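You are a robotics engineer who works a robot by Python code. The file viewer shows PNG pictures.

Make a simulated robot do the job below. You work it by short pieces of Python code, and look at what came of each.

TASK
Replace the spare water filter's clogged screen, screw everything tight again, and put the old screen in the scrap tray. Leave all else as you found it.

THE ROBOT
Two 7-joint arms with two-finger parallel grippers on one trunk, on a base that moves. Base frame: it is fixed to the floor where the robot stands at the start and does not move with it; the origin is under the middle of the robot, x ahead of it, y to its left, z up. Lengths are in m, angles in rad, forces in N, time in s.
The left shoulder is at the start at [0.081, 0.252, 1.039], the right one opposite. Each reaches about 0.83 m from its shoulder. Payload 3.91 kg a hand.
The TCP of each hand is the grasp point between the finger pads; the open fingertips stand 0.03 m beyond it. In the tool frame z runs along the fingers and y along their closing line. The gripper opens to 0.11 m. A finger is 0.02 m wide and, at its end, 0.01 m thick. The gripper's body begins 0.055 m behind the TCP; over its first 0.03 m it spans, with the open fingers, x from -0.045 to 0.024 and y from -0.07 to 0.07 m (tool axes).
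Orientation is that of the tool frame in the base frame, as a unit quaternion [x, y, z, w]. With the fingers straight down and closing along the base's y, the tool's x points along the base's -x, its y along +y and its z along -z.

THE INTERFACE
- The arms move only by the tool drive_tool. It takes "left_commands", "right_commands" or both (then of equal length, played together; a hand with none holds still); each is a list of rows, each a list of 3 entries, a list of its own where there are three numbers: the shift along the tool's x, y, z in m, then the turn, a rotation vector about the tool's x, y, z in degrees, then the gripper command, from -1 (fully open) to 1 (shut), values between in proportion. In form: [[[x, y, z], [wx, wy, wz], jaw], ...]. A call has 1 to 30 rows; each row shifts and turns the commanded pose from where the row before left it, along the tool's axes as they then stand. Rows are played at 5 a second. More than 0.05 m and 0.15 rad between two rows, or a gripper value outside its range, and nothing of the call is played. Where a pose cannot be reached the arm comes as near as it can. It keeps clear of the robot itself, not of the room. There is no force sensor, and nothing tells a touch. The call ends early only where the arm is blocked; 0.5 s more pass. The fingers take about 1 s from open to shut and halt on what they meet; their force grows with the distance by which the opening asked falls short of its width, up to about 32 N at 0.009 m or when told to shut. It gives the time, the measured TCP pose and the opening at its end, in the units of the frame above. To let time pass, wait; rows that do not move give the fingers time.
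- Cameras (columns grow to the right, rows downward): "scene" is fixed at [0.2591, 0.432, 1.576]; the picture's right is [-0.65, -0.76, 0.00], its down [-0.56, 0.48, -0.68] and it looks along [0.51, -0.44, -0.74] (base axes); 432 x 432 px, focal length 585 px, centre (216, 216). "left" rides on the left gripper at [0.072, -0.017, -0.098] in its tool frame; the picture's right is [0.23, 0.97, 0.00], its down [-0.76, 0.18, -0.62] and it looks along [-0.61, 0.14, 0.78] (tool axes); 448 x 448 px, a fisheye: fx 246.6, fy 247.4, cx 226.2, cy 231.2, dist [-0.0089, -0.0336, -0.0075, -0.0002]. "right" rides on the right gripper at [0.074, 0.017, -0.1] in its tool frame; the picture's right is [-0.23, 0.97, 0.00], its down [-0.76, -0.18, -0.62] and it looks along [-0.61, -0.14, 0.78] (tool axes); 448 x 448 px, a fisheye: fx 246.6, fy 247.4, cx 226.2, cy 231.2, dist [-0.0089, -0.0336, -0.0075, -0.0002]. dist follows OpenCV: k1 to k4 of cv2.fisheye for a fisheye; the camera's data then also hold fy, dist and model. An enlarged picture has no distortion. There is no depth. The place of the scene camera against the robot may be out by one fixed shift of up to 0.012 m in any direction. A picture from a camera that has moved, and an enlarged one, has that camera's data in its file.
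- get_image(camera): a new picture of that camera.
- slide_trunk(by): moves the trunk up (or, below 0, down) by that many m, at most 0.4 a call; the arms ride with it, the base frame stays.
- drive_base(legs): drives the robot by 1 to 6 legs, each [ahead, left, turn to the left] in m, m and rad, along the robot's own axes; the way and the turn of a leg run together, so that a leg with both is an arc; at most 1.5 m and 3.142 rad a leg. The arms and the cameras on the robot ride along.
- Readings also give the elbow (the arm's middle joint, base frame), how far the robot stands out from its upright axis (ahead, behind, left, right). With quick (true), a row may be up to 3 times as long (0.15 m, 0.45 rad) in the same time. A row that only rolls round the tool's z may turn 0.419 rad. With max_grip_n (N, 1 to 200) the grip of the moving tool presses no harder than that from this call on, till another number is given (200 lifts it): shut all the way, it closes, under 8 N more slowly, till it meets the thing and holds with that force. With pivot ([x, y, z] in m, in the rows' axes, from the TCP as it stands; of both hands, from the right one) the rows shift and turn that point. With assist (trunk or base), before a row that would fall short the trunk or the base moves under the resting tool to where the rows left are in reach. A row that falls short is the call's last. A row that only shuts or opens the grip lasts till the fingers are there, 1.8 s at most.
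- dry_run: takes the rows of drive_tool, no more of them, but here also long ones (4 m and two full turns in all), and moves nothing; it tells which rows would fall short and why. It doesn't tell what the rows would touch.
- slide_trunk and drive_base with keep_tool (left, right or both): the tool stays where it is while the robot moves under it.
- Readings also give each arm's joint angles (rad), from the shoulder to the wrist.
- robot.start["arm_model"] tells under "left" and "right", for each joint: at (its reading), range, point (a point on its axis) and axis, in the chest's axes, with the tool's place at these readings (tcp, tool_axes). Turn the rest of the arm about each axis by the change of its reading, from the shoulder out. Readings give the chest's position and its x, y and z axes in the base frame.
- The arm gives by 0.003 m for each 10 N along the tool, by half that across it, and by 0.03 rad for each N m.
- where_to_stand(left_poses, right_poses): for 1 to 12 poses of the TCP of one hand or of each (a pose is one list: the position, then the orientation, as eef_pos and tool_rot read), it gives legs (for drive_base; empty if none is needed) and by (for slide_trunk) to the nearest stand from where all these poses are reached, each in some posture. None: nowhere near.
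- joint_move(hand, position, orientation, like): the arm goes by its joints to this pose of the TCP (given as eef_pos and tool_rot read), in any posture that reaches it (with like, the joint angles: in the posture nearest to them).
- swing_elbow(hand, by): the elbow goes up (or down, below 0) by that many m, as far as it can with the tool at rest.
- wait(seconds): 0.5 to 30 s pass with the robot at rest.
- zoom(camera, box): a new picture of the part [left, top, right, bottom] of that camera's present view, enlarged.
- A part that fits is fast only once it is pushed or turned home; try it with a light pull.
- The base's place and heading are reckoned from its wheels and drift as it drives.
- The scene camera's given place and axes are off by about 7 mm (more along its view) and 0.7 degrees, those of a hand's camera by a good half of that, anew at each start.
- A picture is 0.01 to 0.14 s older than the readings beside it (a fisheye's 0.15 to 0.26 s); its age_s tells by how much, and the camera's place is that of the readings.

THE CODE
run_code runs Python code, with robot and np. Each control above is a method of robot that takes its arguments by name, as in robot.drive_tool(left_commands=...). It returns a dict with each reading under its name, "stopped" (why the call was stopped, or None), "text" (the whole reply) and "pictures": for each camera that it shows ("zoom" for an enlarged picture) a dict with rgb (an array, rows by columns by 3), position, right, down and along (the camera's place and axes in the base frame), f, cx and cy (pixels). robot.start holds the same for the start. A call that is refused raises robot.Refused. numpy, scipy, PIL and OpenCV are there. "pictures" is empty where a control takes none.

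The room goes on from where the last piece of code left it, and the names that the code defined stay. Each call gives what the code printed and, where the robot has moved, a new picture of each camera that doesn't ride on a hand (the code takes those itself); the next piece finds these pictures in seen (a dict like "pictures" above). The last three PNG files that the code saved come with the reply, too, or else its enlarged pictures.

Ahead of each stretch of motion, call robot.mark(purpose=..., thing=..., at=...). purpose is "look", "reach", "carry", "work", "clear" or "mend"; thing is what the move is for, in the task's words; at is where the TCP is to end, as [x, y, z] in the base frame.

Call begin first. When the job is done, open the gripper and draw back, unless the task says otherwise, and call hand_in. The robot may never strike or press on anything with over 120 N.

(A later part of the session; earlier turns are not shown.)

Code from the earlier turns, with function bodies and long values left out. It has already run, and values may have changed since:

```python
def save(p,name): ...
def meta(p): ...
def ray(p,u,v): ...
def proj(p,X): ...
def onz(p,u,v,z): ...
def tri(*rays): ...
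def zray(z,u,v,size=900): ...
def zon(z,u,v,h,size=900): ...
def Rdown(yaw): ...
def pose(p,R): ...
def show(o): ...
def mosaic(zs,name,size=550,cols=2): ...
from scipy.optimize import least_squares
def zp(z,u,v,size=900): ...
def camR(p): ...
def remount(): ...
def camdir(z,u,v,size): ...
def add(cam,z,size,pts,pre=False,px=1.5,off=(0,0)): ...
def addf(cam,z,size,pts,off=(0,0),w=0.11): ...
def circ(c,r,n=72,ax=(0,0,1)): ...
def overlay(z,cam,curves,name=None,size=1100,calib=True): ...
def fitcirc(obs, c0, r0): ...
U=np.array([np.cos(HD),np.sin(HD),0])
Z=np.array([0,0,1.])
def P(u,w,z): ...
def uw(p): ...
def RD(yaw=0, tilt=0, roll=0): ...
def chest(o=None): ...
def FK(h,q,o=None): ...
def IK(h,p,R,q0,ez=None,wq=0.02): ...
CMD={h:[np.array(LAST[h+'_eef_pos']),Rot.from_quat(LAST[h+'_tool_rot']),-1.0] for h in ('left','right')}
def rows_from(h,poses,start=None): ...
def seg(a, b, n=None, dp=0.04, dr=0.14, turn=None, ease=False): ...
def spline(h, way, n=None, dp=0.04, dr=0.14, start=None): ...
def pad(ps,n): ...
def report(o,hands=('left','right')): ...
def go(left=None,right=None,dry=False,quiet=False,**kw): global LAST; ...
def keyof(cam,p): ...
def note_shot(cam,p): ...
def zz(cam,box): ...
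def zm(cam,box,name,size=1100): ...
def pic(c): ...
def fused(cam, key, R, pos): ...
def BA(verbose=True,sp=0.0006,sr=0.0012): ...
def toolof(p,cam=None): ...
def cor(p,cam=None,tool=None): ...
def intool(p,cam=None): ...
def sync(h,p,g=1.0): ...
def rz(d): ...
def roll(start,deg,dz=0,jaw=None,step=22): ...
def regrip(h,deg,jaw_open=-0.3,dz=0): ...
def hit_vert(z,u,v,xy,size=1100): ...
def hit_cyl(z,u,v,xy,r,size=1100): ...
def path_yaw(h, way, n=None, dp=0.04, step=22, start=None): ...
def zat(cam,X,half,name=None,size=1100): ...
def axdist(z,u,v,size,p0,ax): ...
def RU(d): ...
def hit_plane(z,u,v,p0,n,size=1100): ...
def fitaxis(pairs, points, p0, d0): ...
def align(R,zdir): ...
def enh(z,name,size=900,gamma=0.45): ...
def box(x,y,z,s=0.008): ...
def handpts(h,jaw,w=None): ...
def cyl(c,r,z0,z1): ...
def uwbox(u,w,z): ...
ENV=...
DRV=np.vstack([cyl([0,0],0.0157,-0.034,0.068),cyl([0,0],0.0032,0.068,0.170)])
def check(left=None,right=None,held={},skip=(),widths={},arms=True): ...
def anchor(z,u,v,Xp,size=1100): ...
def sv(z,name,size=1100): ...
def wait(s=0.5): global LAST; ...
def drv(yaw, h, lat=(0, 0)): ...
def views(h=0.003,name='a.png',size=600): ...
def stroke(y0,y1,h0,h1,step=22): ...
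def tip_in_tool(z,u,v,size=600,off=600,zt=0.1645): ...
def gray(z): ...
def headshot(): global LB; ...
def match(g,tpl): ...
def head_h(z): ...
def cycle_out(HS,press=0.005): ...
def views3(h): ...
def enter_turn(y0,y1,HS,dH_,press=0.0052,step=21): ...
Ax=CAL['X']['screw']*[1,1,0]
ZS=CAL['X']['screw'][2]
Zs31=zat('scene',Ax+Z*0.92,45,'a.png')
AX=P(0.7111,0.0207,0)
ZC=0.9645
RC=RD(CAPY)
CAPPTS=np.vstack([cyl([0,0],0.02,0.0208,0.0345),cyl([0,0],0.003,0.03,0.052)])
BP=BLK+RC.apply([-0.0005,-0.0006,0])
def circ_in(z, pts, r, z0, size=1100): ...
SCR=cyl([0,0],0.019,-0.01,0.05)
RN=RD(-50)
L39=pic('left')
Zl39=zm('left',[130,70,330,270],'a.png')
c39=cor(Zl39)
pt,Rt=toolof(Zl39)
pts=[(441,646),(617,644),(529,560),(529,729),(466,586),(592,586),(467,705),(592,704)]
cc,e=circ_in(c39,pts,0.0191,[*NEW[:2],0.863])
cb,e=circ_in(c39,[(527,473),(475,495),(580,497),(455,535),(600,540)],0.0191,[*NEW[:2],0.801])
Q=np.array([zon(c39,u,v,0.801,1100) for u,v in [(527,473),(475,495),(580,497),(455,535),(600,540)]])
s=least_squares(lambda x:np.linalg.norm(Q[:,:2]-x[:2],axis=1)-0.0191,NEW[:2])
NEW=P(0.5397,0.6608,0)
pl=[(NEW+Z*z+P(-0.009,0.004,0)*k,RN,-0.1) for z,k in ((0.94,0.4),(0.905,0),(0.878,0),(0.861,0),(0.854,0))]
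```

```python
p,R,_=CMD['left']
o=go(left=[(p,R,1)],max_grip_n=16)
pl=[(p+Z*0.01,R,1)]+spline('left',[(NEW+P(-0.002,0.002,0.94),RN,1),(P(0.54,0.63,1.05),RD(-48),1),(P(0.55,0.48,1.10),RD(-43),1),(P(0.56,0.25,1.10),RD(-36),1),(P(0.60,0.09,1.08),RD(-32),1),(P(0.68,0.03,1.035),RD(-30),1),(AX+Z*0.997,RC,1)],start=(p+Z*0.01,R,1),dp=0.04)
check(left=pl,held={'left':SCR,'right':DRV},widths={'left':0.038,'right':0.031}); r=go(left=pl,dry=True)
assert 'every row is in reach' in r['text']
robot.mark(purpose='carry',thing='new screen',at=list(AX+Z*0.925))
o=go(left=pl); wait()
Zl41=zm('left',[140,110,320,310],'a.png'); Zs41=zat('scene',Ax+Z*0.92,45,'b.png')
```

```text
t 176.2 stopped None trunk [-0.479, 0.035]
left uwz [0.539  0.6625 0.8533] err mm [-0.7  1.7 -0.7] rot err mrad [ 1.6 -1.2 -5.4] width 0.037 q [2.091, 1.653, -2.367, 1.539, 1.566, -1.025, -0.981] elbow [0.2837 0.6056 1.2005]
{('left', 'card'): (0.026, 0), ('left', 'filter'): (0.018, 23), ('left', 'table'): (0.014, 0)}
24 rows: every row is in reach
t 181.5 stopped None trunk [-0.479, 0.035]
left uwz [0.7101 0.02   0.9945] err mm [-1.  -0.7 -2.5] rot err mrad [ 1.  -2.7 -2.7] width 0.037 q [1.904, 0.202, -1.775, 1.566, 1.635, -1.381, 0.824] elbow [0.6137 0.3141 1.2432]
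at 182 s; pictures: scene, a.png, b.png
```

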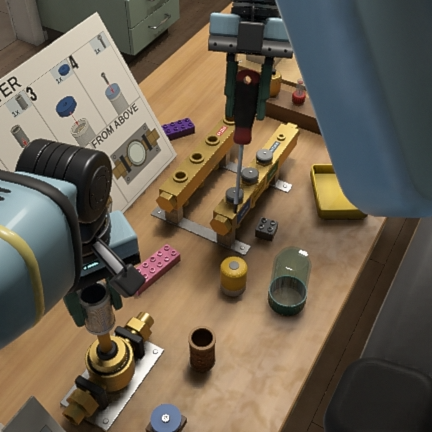

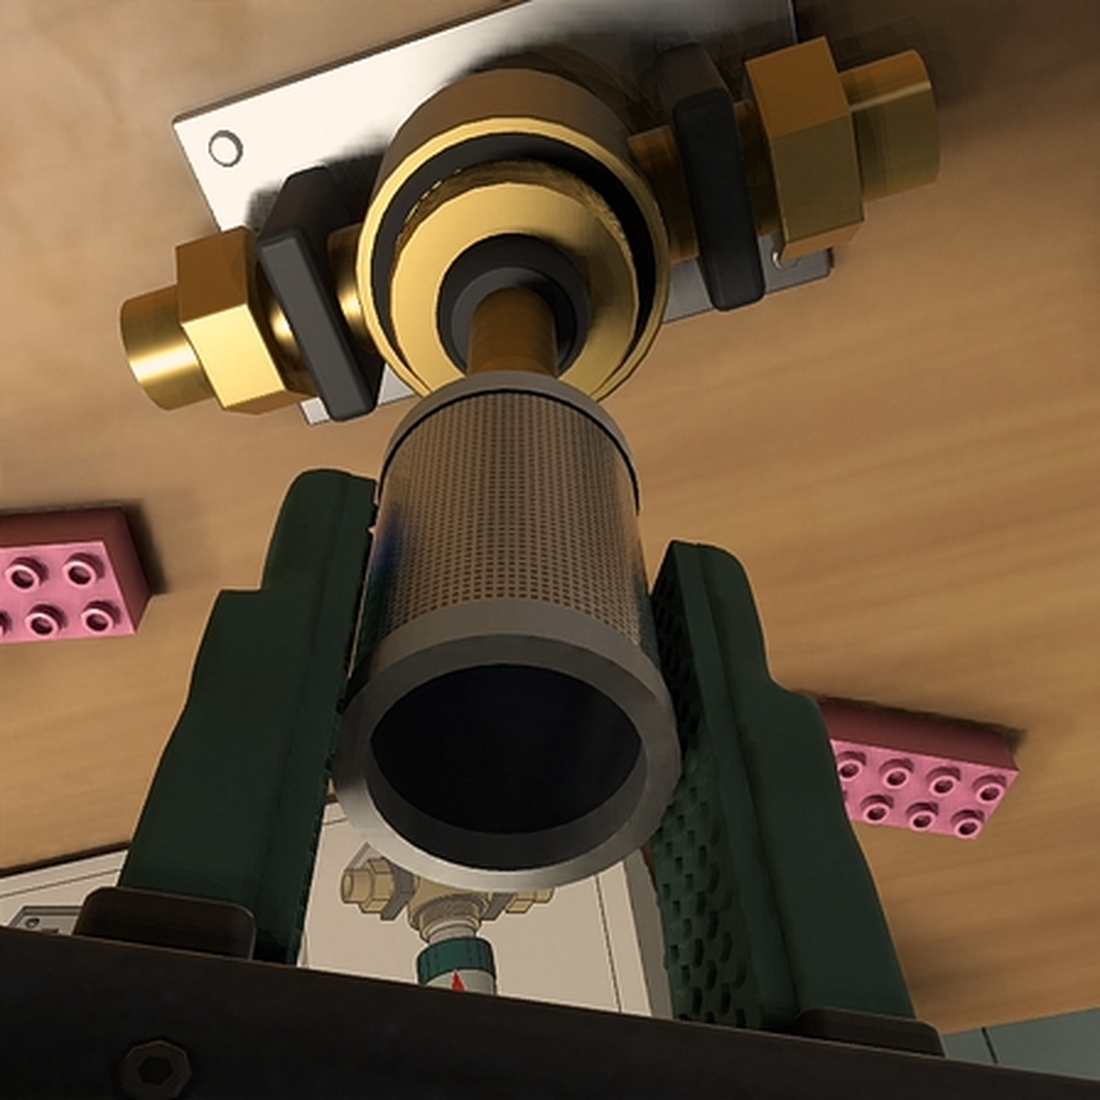

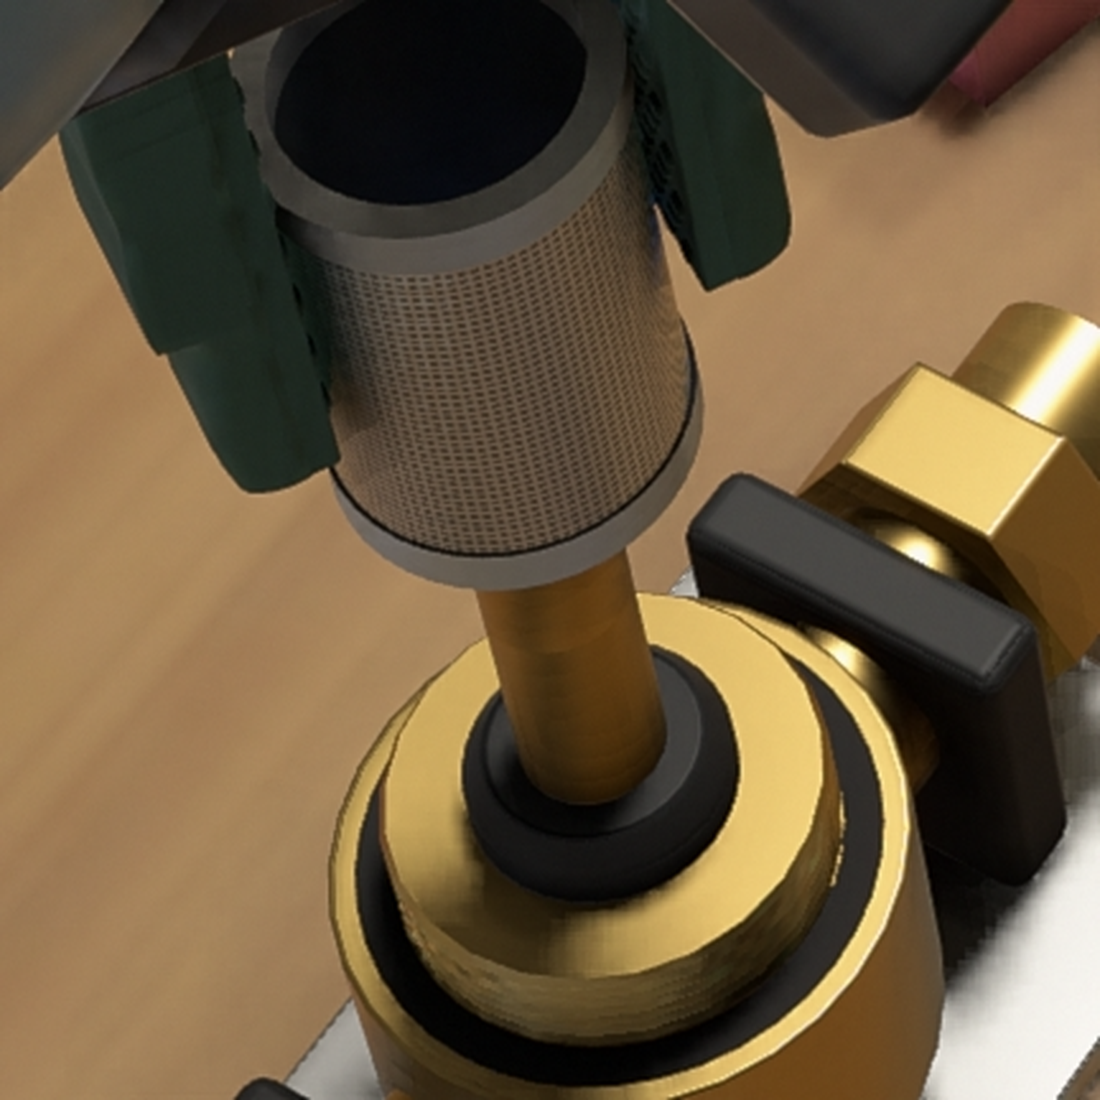

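```python
AN=AX+RC.apply([0,0.0006,0])
pl=[(AN+Z*z,RC,1) for z in (0.985,0.967,0.95,0.939,0.933,0.929,0.926,0.9235)]
check(left=pl,widths={'left':0.038,'right':0.031},skip=('filter',))
o=go(left=pl); wait()
Zl42=zm('left',[140,110,320,310],'a.png'); Zs42=zat('scene',Ax+Z*0.92,45,'b.png')
```

```text
{('forearm', 'card'): (0.038, 7)}
t 183.8 stopped None trunk [-0.479, 0.035]
left uwz [0.7103 0.0213 0.9266] err mm [-1.1  0.   3.1] rot err mrad [-1.7 -3.6 -2.7] width 0.037 q [1.791, 0.176, -1.85, 1.506, 1.543, -1.281, 0.813] elbow [0.612  0.3019 1.2033]
at 184 s; pictures: scene, a.png, b.png
```

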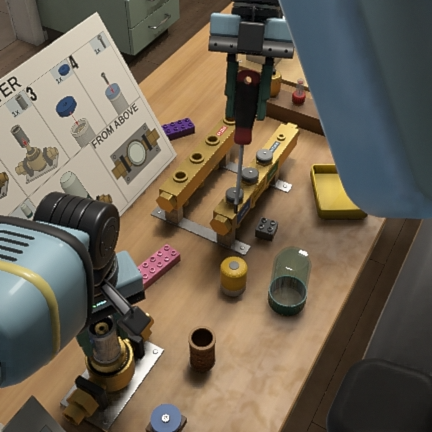

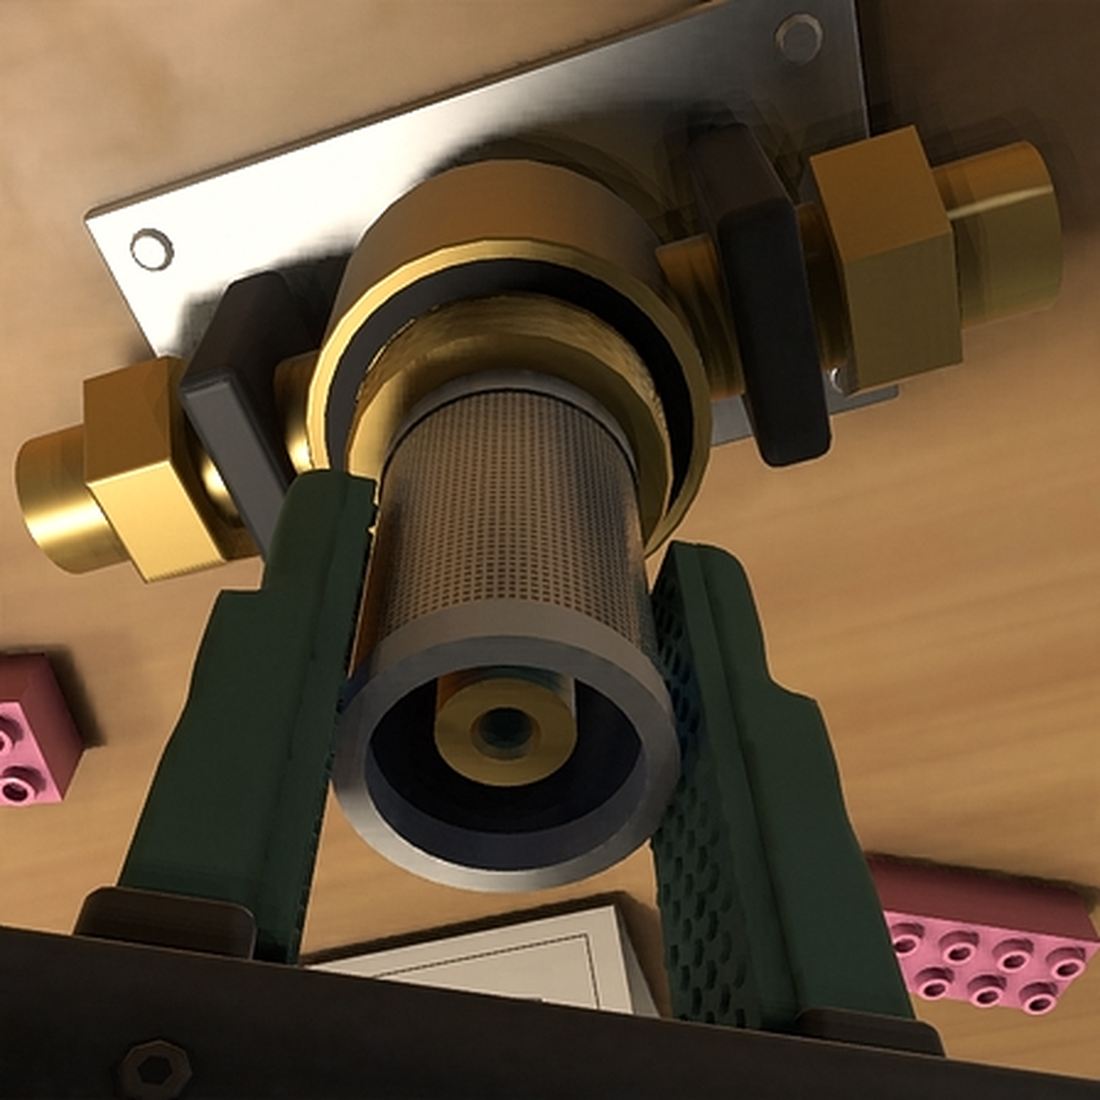

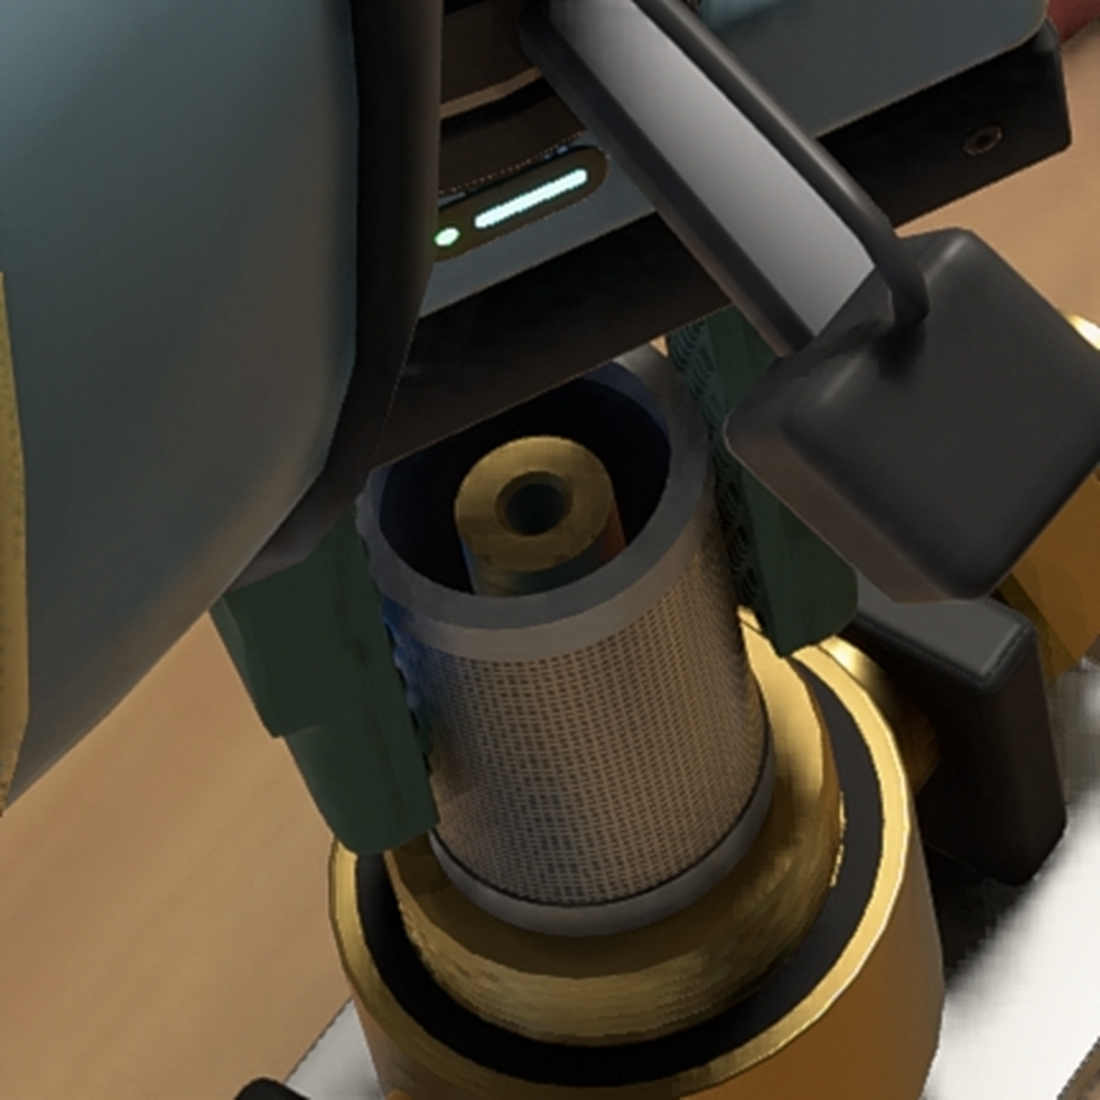

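```python
robot.mark(purpose='clear',thing='new screen',at=list(AX+Z*0.985))
p,R,_=CMD['left']
o=go(left=[(p+Z*0.002,R,-0.1),(p+Z*0.02,R,-0.1),(p+Z*0.045,R,-0.1),(p+Z*0.06,R,-0.1)])
robot.mark(purpose='reach',thing='blue cap and screw',at=list(BP+Z*0.848))
o=robot.swing_elbow(hand='left',by=0.085); LAST=dict(o); report(o,('left',))
Zs43=zat('scene',Ax+Z*0.92,45,'b.png'); mosaic([Zs31,Zs43],'a.png',800)
ENV['filter']=np.vstack([cyl(Ax,0.019,0.87,0.935),cyl(Ax,0.033,0.80,0.873),uwbox((0.69,0.73),(-0.065,0.105),(0.8,0.86))])
pl=spline('left',[(P(0.67,0.03,0.99),RC,-0.1),(BP+Z*0.95+U*0.008,RC,-0.1),(BP+Z*0.90,RC,-0.1),(BP+Z*0.87,RC,-0.1)],dp=0.033)+[(BP+Z*z,RC,-0.1) for z in (0.856,0.849)]
check(left=pl,held={'right':DRV},widths={'right':0.031})
```

```text
t 185.5 stopped None trunk [-0.479, 0.035]
left uwz [0.7104 0.0206 0.9811] err mm [-1.  -0.7 -2.4] rot err mrad [-1.7 -3.6 -2.7] width 0.0609 q [1.888, 0.197, -1.798, 1.553, 1.623, -1.354, 0.819] elbow [0.6149 0.3083 1.2364]
t 186.8 stopped None trunk [-0.479, 0.035]
left uwz [0.7109 0.0208 0.9809] err mm [-0.5 -0.4 -2.6] rot err mrad [-0.9 -1.8 -2.7] width 0.0609 q [2.183, 0.061, -2.197, 1.55, 1.995, -1.014, 0.728] elbow [0.6026 0.2663 1.3239]
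{('left', 'card'): (0.043, 4), ('left', 'filter'): (0.021, 7), ('left', 'block'): (0.005, 7), ('left', 'old'): (0.042, 7), ('left', 'table'): (0.019, 7), ('forearm', 'card'): (0.043, 7)}
at 187 s; pictures: scene, b.png, a.png
```

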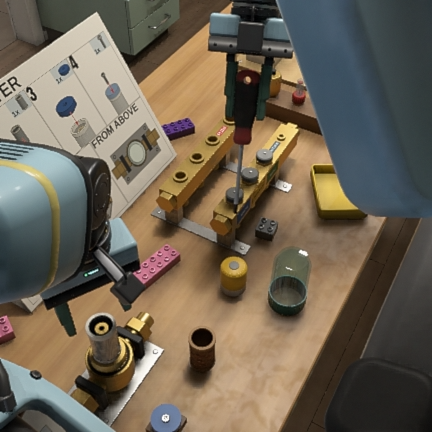

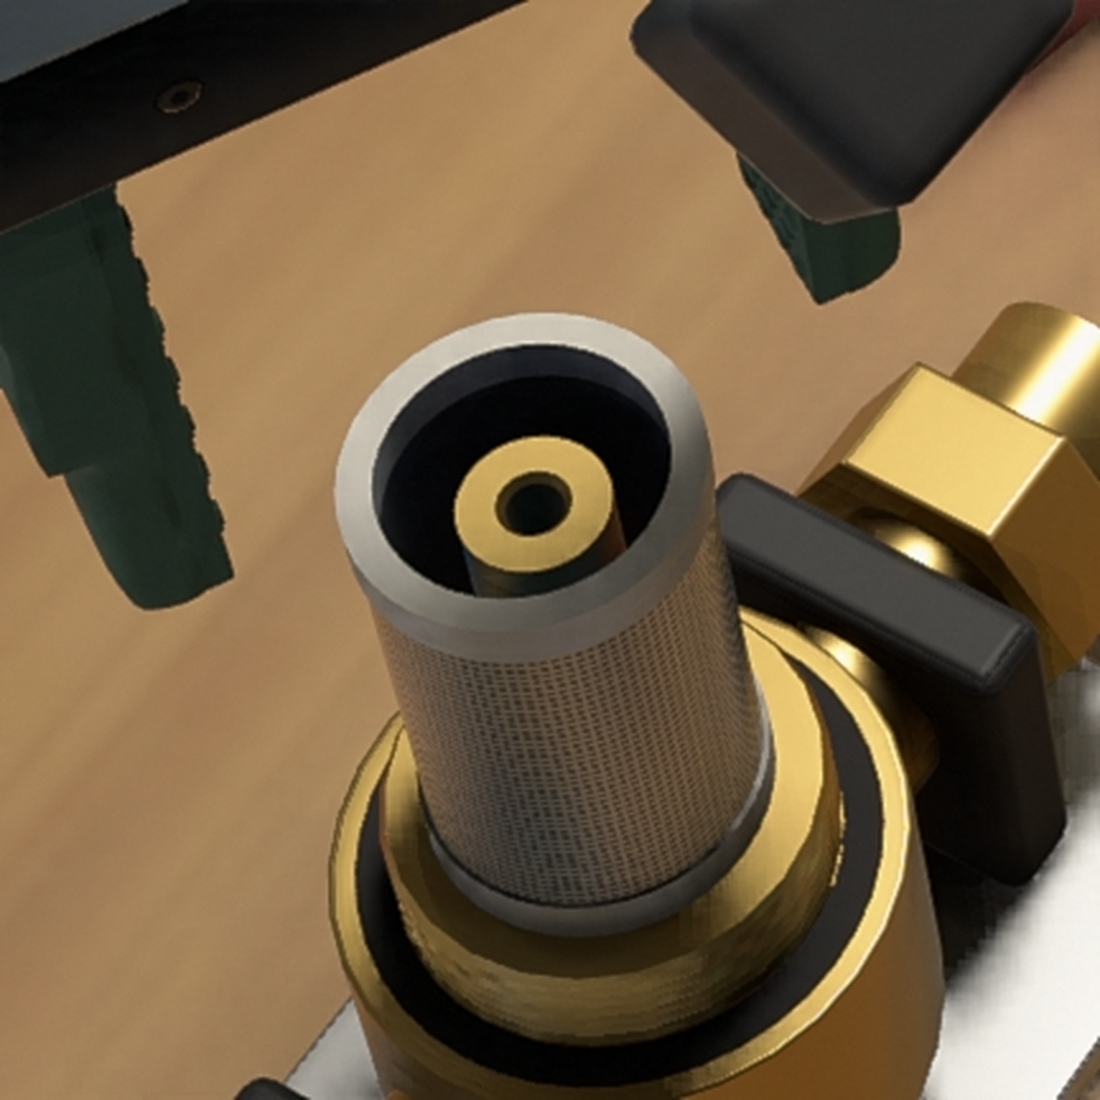

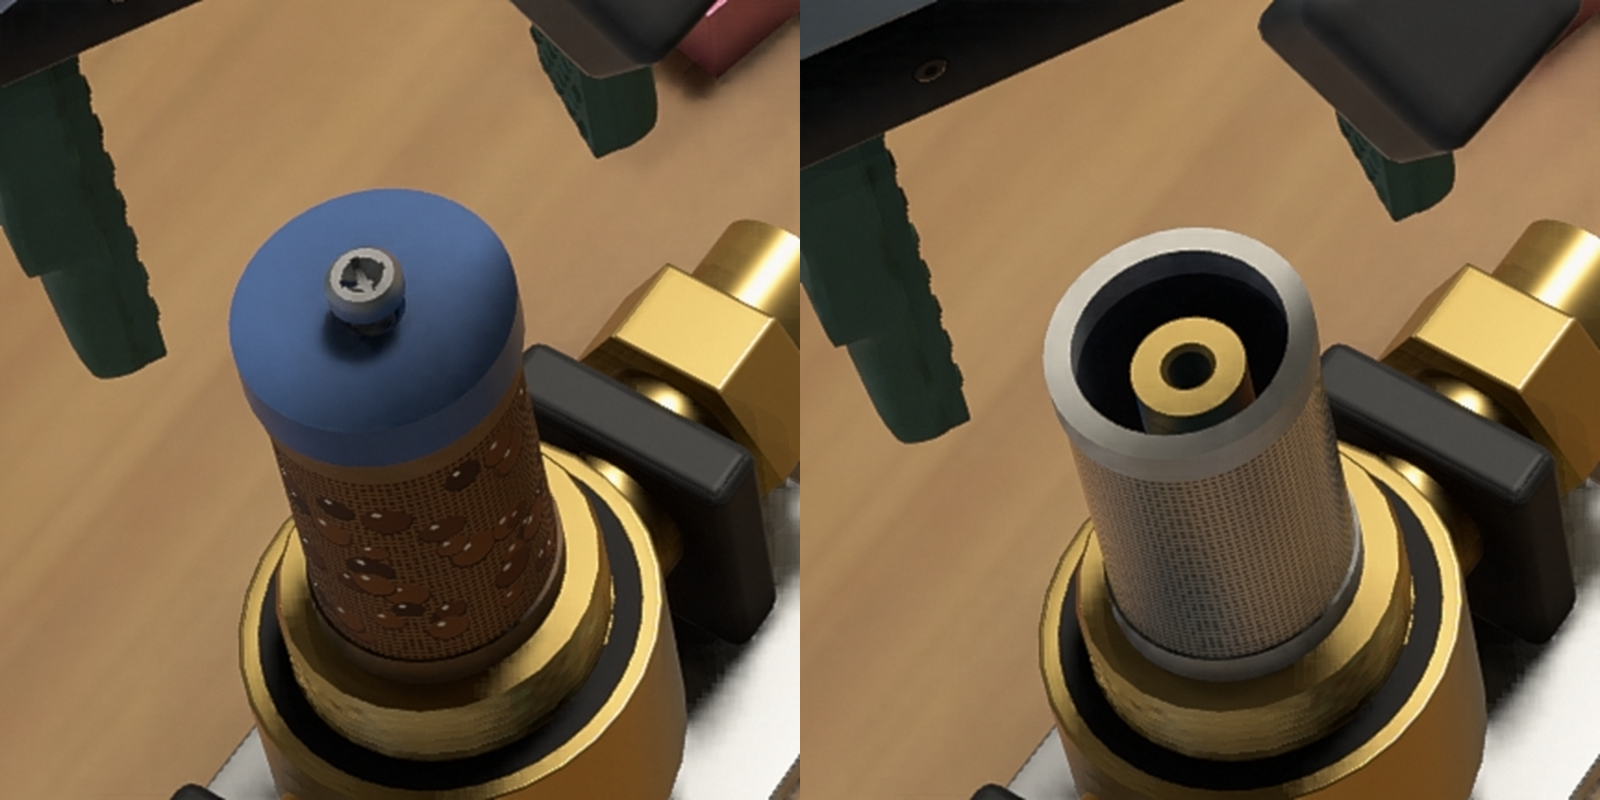

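```python
CMD['left'][0]=CMD['left'][0]+P(-0.0014,-0.0007,-0.0017)
o=go(left=pl); wait()
Zl44=zm('left',[150,110,310,290],'a.png')
```

```text
t 188.8 stopped None trunk [-0.479, 0.035]
left uwz [0.6079 0.0455 0.849 ] err mm [2.4 0.7 0. ] rot err mrad [-1.7 -3.6 -4.7] width 0.0609 q [1.918, 0.119, -2.25, 1.841, 1.45, -0.906, 1.211] elbow [0.6152 0.2893 1.2331]
at 189 s; pictures: scene, a.png
```

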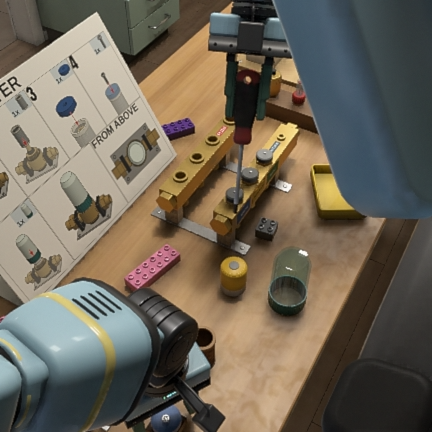

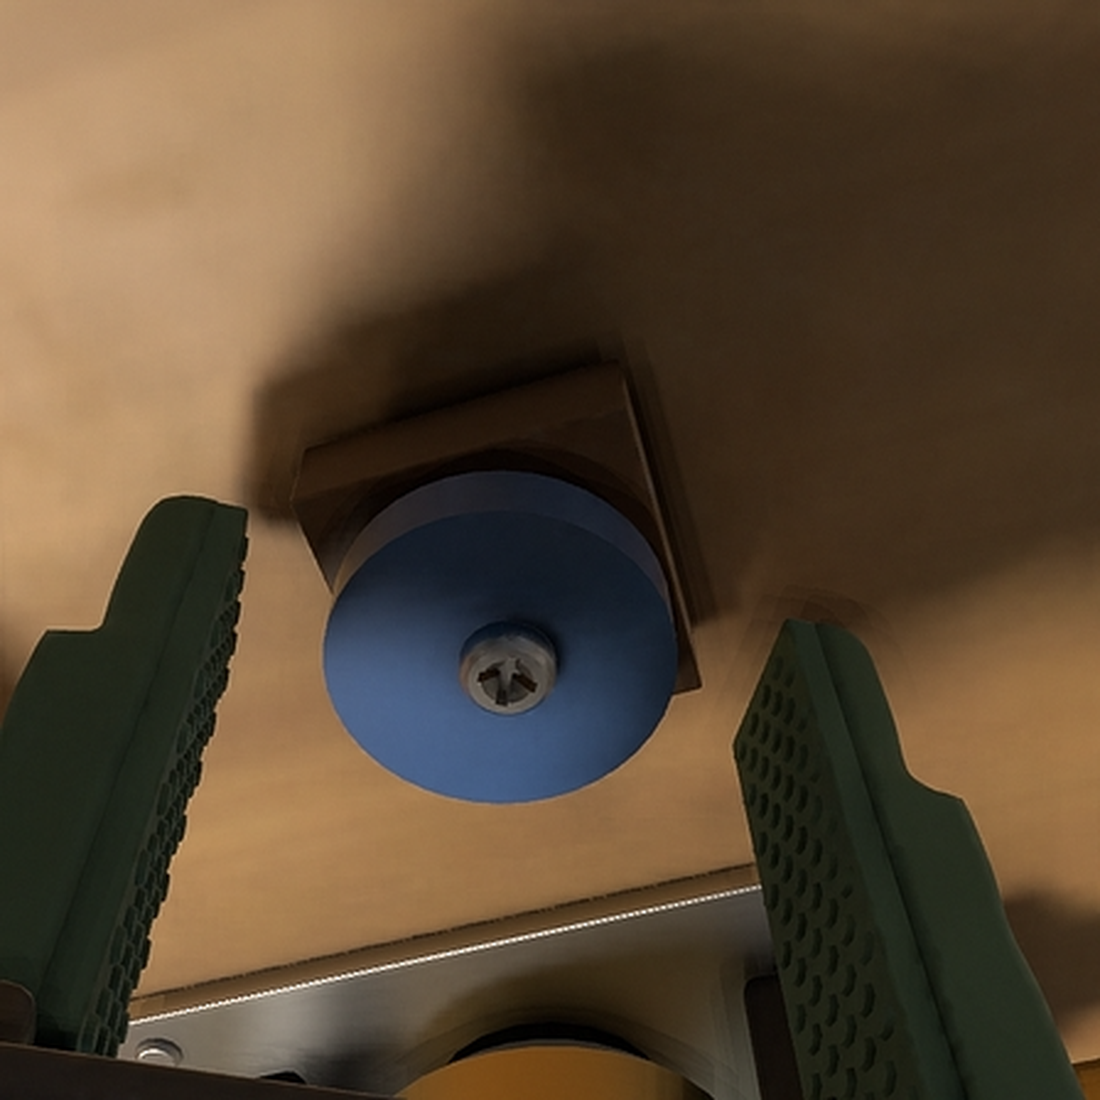

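```python
CMD['left'][0]=CMD['left'][0]-RC.apply([0.0008,-0.0009,0])
o=go(left=[(BP+Z*0.8488,RC,-0.1),(BP+Z*0.8488,RC,1)],max_grip_n=16)
robot.mark(purpose='carry',thing='blue cap and screw',at=list(AX+Z*ZC))
pl=[(BP+Z*z,RC,1) for z in (0.853,0.862,0.878)]
pl+=spline('left',[(BP+Z*0.92,RC,1),(BP+Z*0.975+U*0.012,RC,1),(P(0.67,0.03,1.008),RC,1),(AX+Z*(ZC+0.042),RC,1)],start=pl[-1],dp=0.03)
check(left=pl[2:],held={'left':CAPPTS,'right':DRV},widths={'left':0.039,'right':0.031})
o=go(left=pl); wait()
Zl45=zm('left',[160,110,300,270],'a.png'); Zs45=zat('scene',Ax+Z*0.955,40,'b.png')
```

```text
t 190.5 stopped None trunk [-0.479, 0.035]
left uwz [0.6064 0.0459 0.8495] err mm [1.  1.2 0.7] rot err mrad [-0.9 -1.8 -4.7] width 0.0393 q [1.916, 0.117, -2.25, 1.845, 1.449, -0.906, 1.216] elbow [0.6173 0.2887 1.2299]
{('left', 'card'): (0.043, 2), ('left', 'filter'): (0.02, 7), ('left', 'block'): (0.007, 0), ('left', 'table'): (0.026, 0), ('forearm', 'card'): (0.041, 0)}
t 193.0 stopped None trunk [-0.479, 0.035]
left uwz [0.7103 0.0221 1.007 ] err mm [-0.8  1.4  0.5] rot err mrad [-0.9 -1.8 -6.7] width 0.0391 q [2.112, 0.145, -2.007, 1.569, 1.862, -1.19, 0.778] elbow [0.6063 0.2894 1.3018]
at 194 s; pictures: scene, a.png, b.png
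```

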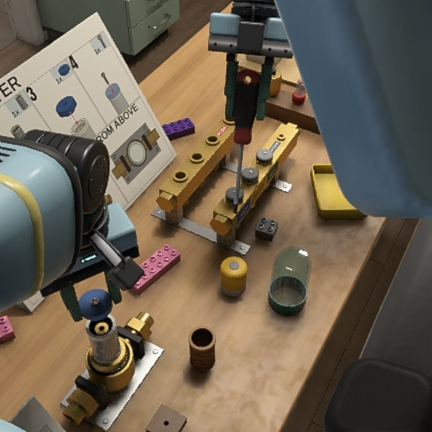

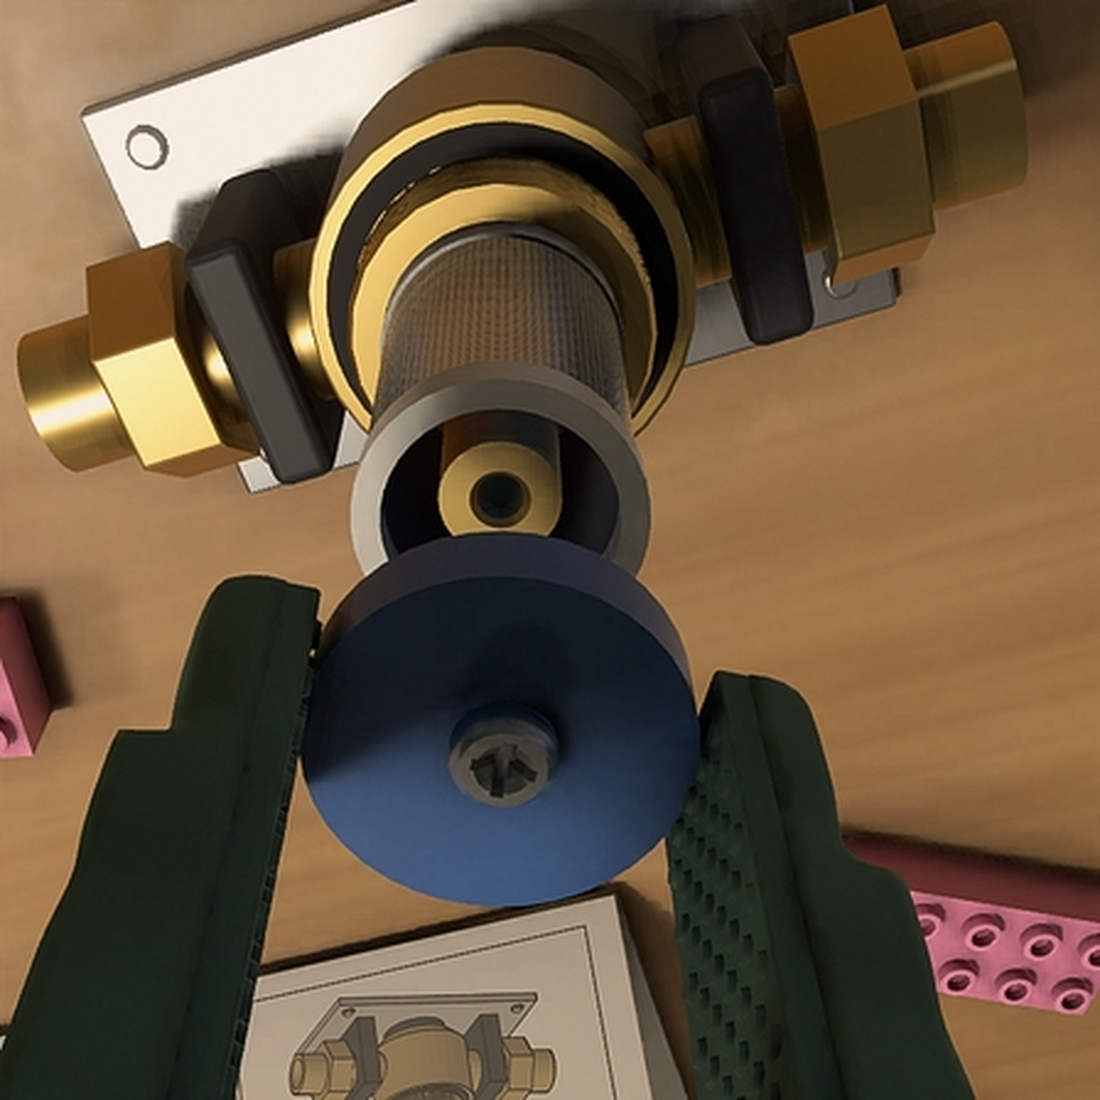

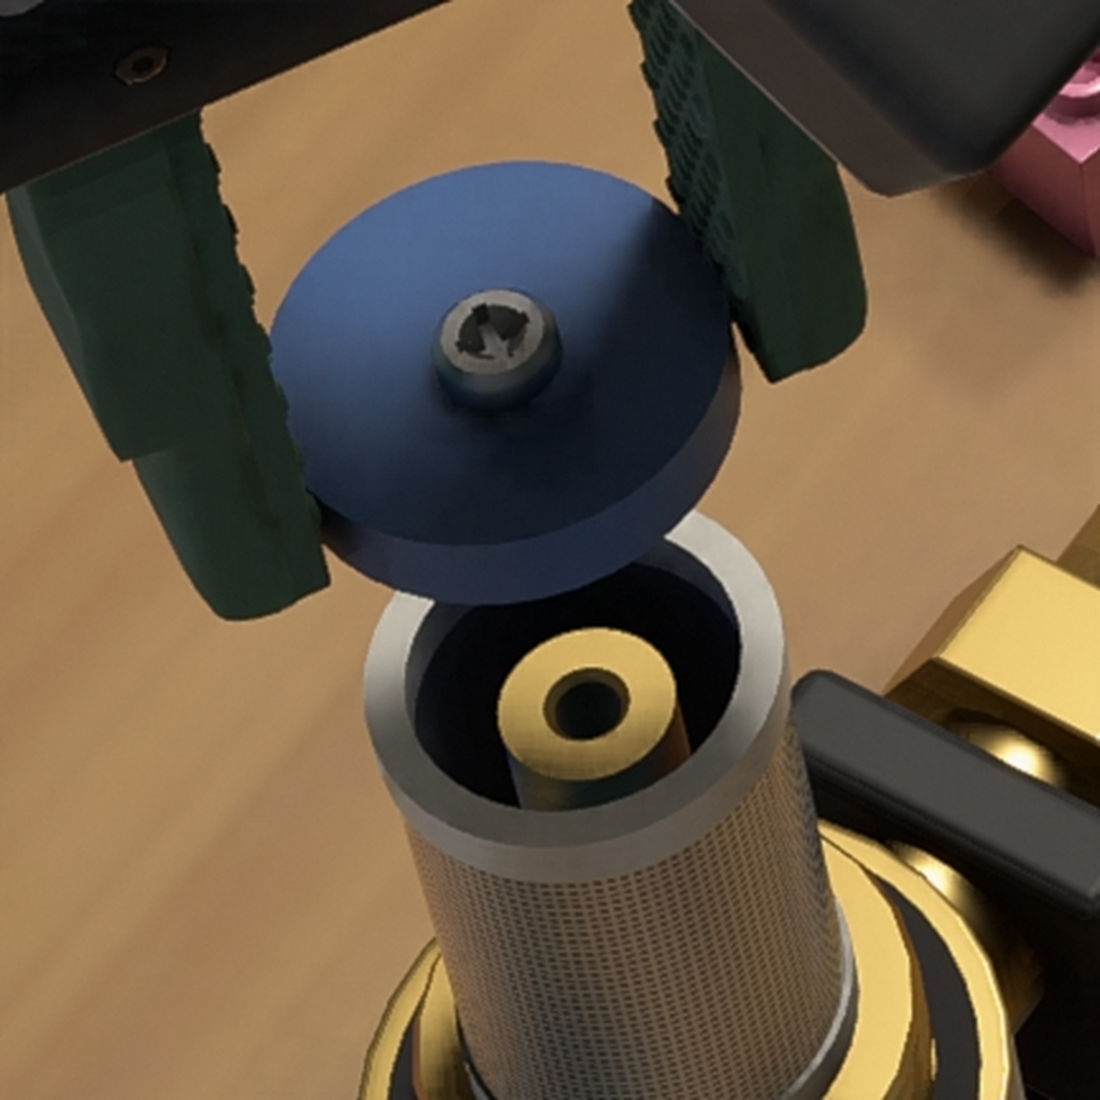

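```python
AC=AX+RC.apply([-0.001,0.0001,0])
o=go(left=[(AC+Z*(ZC+d),RC,1) for d in (0.032,0.023,0.016,0.011,0.007,0.004,0.001,-0.0015)]); wait()
Zl46=zm('left',[160,110,300,270],'a.png'); Zs46=zat('scene',Ax+Z*0.93,35,'b.png')
```

```text
t 195.5 stopped None trunk [-0.479, 0.035]
left uwz [0.7115 0.0205 0.9642] err mm [-0.6  0.2  1.2] rot err mrad [-1.7 -3.6 -4.7] width 0.0391 q [2.032, 0.127, -2.04, 1.541, 1.794, -1.14, 0.792] elbow [0.6117 0.2859 1.2775]
at 196 s; pictures: scene, a.png, b.png
```

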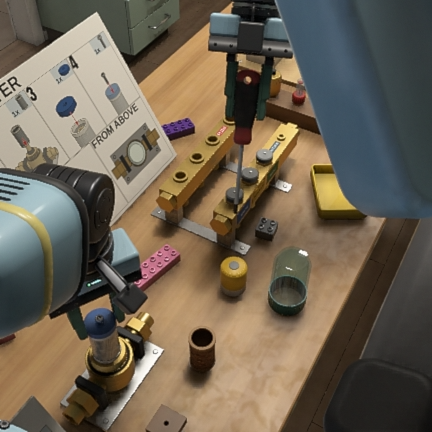

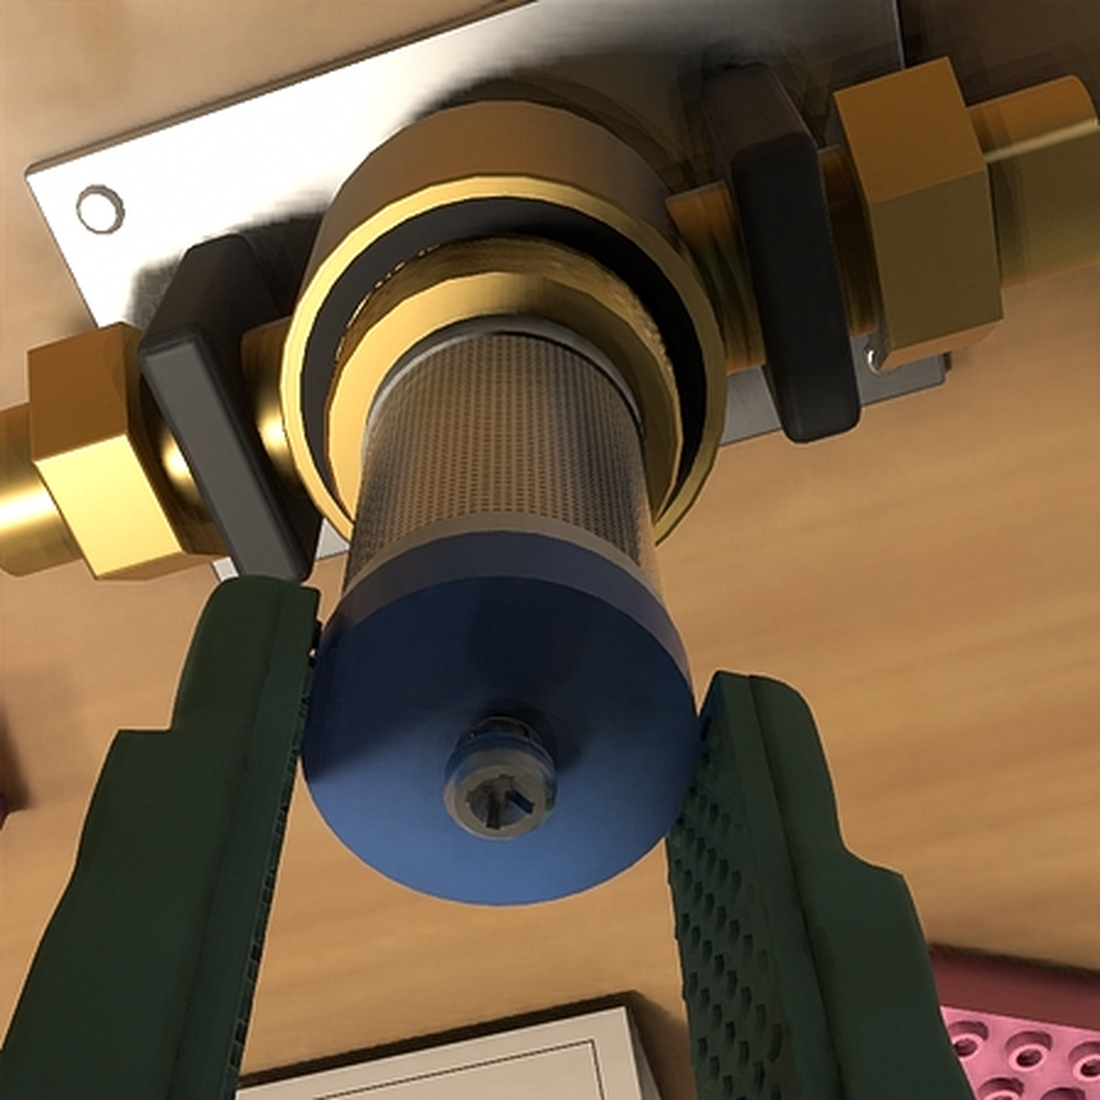

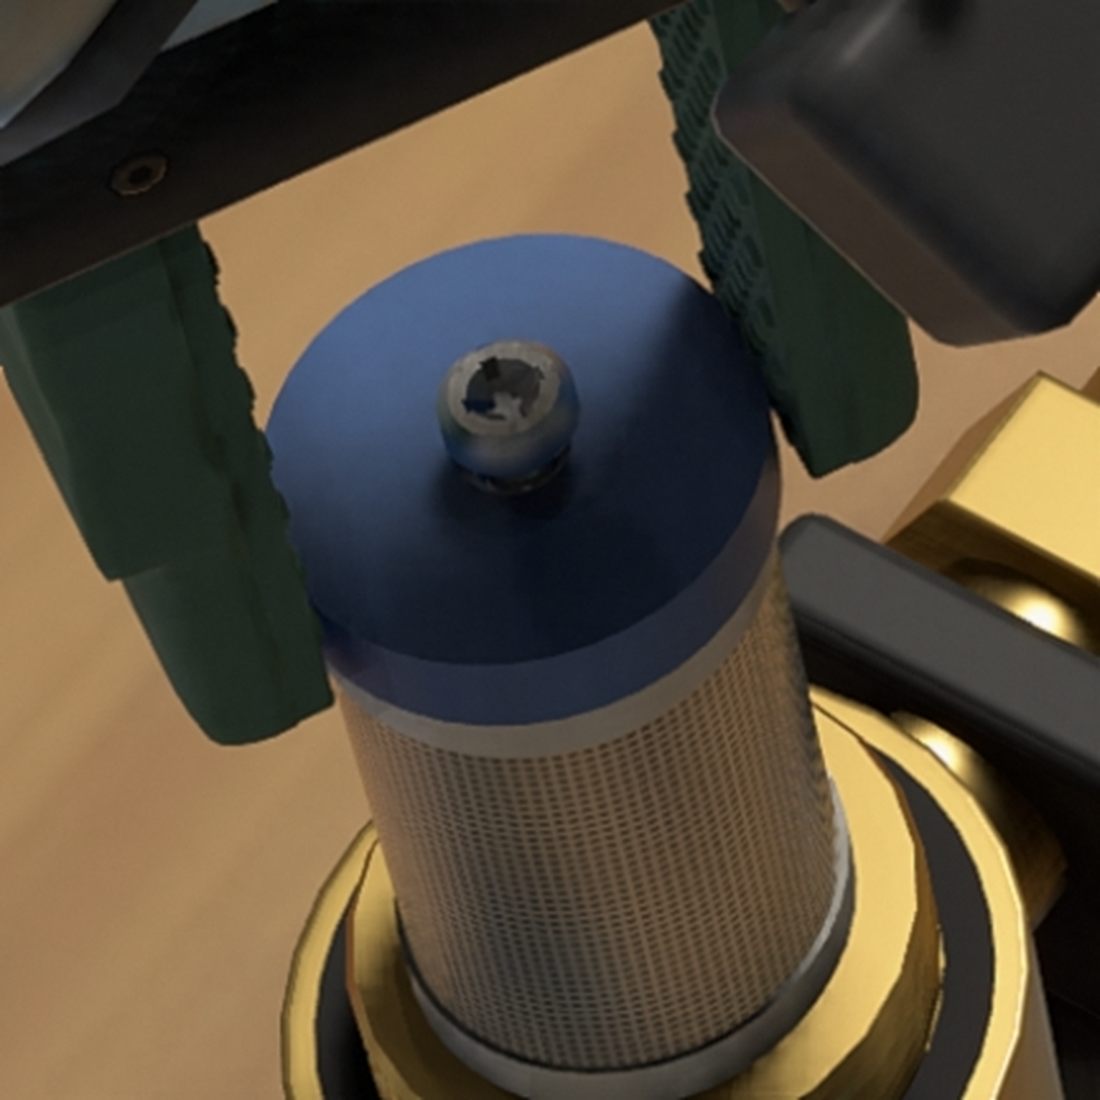

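```python
HS=0.00505
cz=cor(Zs46); c0=zon(cz,503,391,ZS+HS,1100)
for uv in ((487,359),(463,409),(543,372),(517,423)):
    d=uw(zon(cz,*uv,ZS+HS,1100)-c0); print(d*1000,np.degrees(np.arctan2(d[1],d[0]))%90)
ENV['filter']=np.vstack([cyl(Ax,0.021,0.87,0.944),cyl(Ax,0.006,0.944,0.953),cyl(Ax,0.033,0.80,0.873),uwbox((0.69,0.73),(-0.065,0.105),(0.8,0.86))]); ENV['block']=uwbox((0.585,0.626),(0.025,0.066),(0.8,0.815))
p,R,_=CMD['left']
WATCH=(P(0.572,0.045,0.955),RD(-16,35),-0.1)
pl=[(p+Z*0.001,R,-0.1),(p+Z*0.018,R,-0.1),(p+Z*0.036,R,-0.1)]
pl+=spline('left',[(P(0.65,0.035,1.0),RD(-25,14),-0.1),WATCH],start=pl[-1],dr=0.11,dp=0.03)
pr=[tuple(CMD['right'])]*5+spline('right',[(P(0.69,-0.19,1.135),RD(155,15),1),(drv(239,HS+0.03)[0]+P(-0.005,-0.06,0),RD(205,3),1),drv(235,HS+0.012)],dr=0.143)
pr+=[drv(235,HS+0.006)]
print(len(pl),len(pr)); check(left=pl,right=pr,held={'right':DRV},widths={'right':0.031}); r=go(left=pl,right=pr,dry=True)
```

```text
[ 2.8949 -1.7526  0.    ] 58.80909419720824
[1.7062 2.8831 0.    ] 59.383484734295465
[-1.6555 -2.9667  0.    ] 60.83788650613354
[-2.7432  1.8204  0.    ] 56.431655995518554
9 22
{('left', 'card'): (0.058, 4), ('left', 'filter'): (0.009, 0), ('right', 'filter'): (0.001, 21)}
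22 rows: every row is in reach
at 196 s; pictures: scene
```

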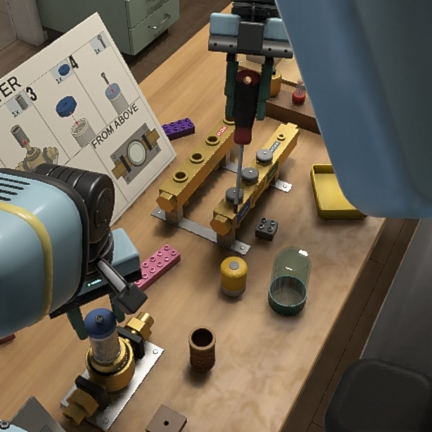

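```python
pr=[tuple(CMD['right'])]*5+spline('right',[(P(0.69,-0.19,1.135),RD(155,15),1),(drv(239,HS+0.03)[0]+P(-0.005,-0.06,0),RD(207,3),1),drv(241,HS+0.012)],dr=0.145)+[drv(241,HS+0.007)]
robot.mark(purpose='carry',thing='screwdriver',at=list(pr[-1][0]))
o=go(left=pl,right=pr); wait()
V47=views3(HS+0.002)
```

```text
t 201.3 stopped None trunk [-0.479, 0.035]
left uwz [0.5711 0.045  0.9538] err mm [-0.9 -0.  -1.2] rot err mrad [2.7 0.1 1.6] width 0.0612 q [2.084, 0.099, -2.21, 2.386, 0.712, -1.318, 2.257] elbow [0.6075 0.2768 1.2905]
right uwz [0.7098 0.0229 1.1278] err mm [ 0.8 -0.1  3.4] rot err mrad [ 2.1 -5.6 -5.6] width 0.0315 q [1.986, 0.19, -1.485, 1.518, 1.702, -1.688, -2.861] elbow [ 0.6126 -0.2662  1.277 ]
at 202 s; pictures: scene, a.png, b.png, c.png
```

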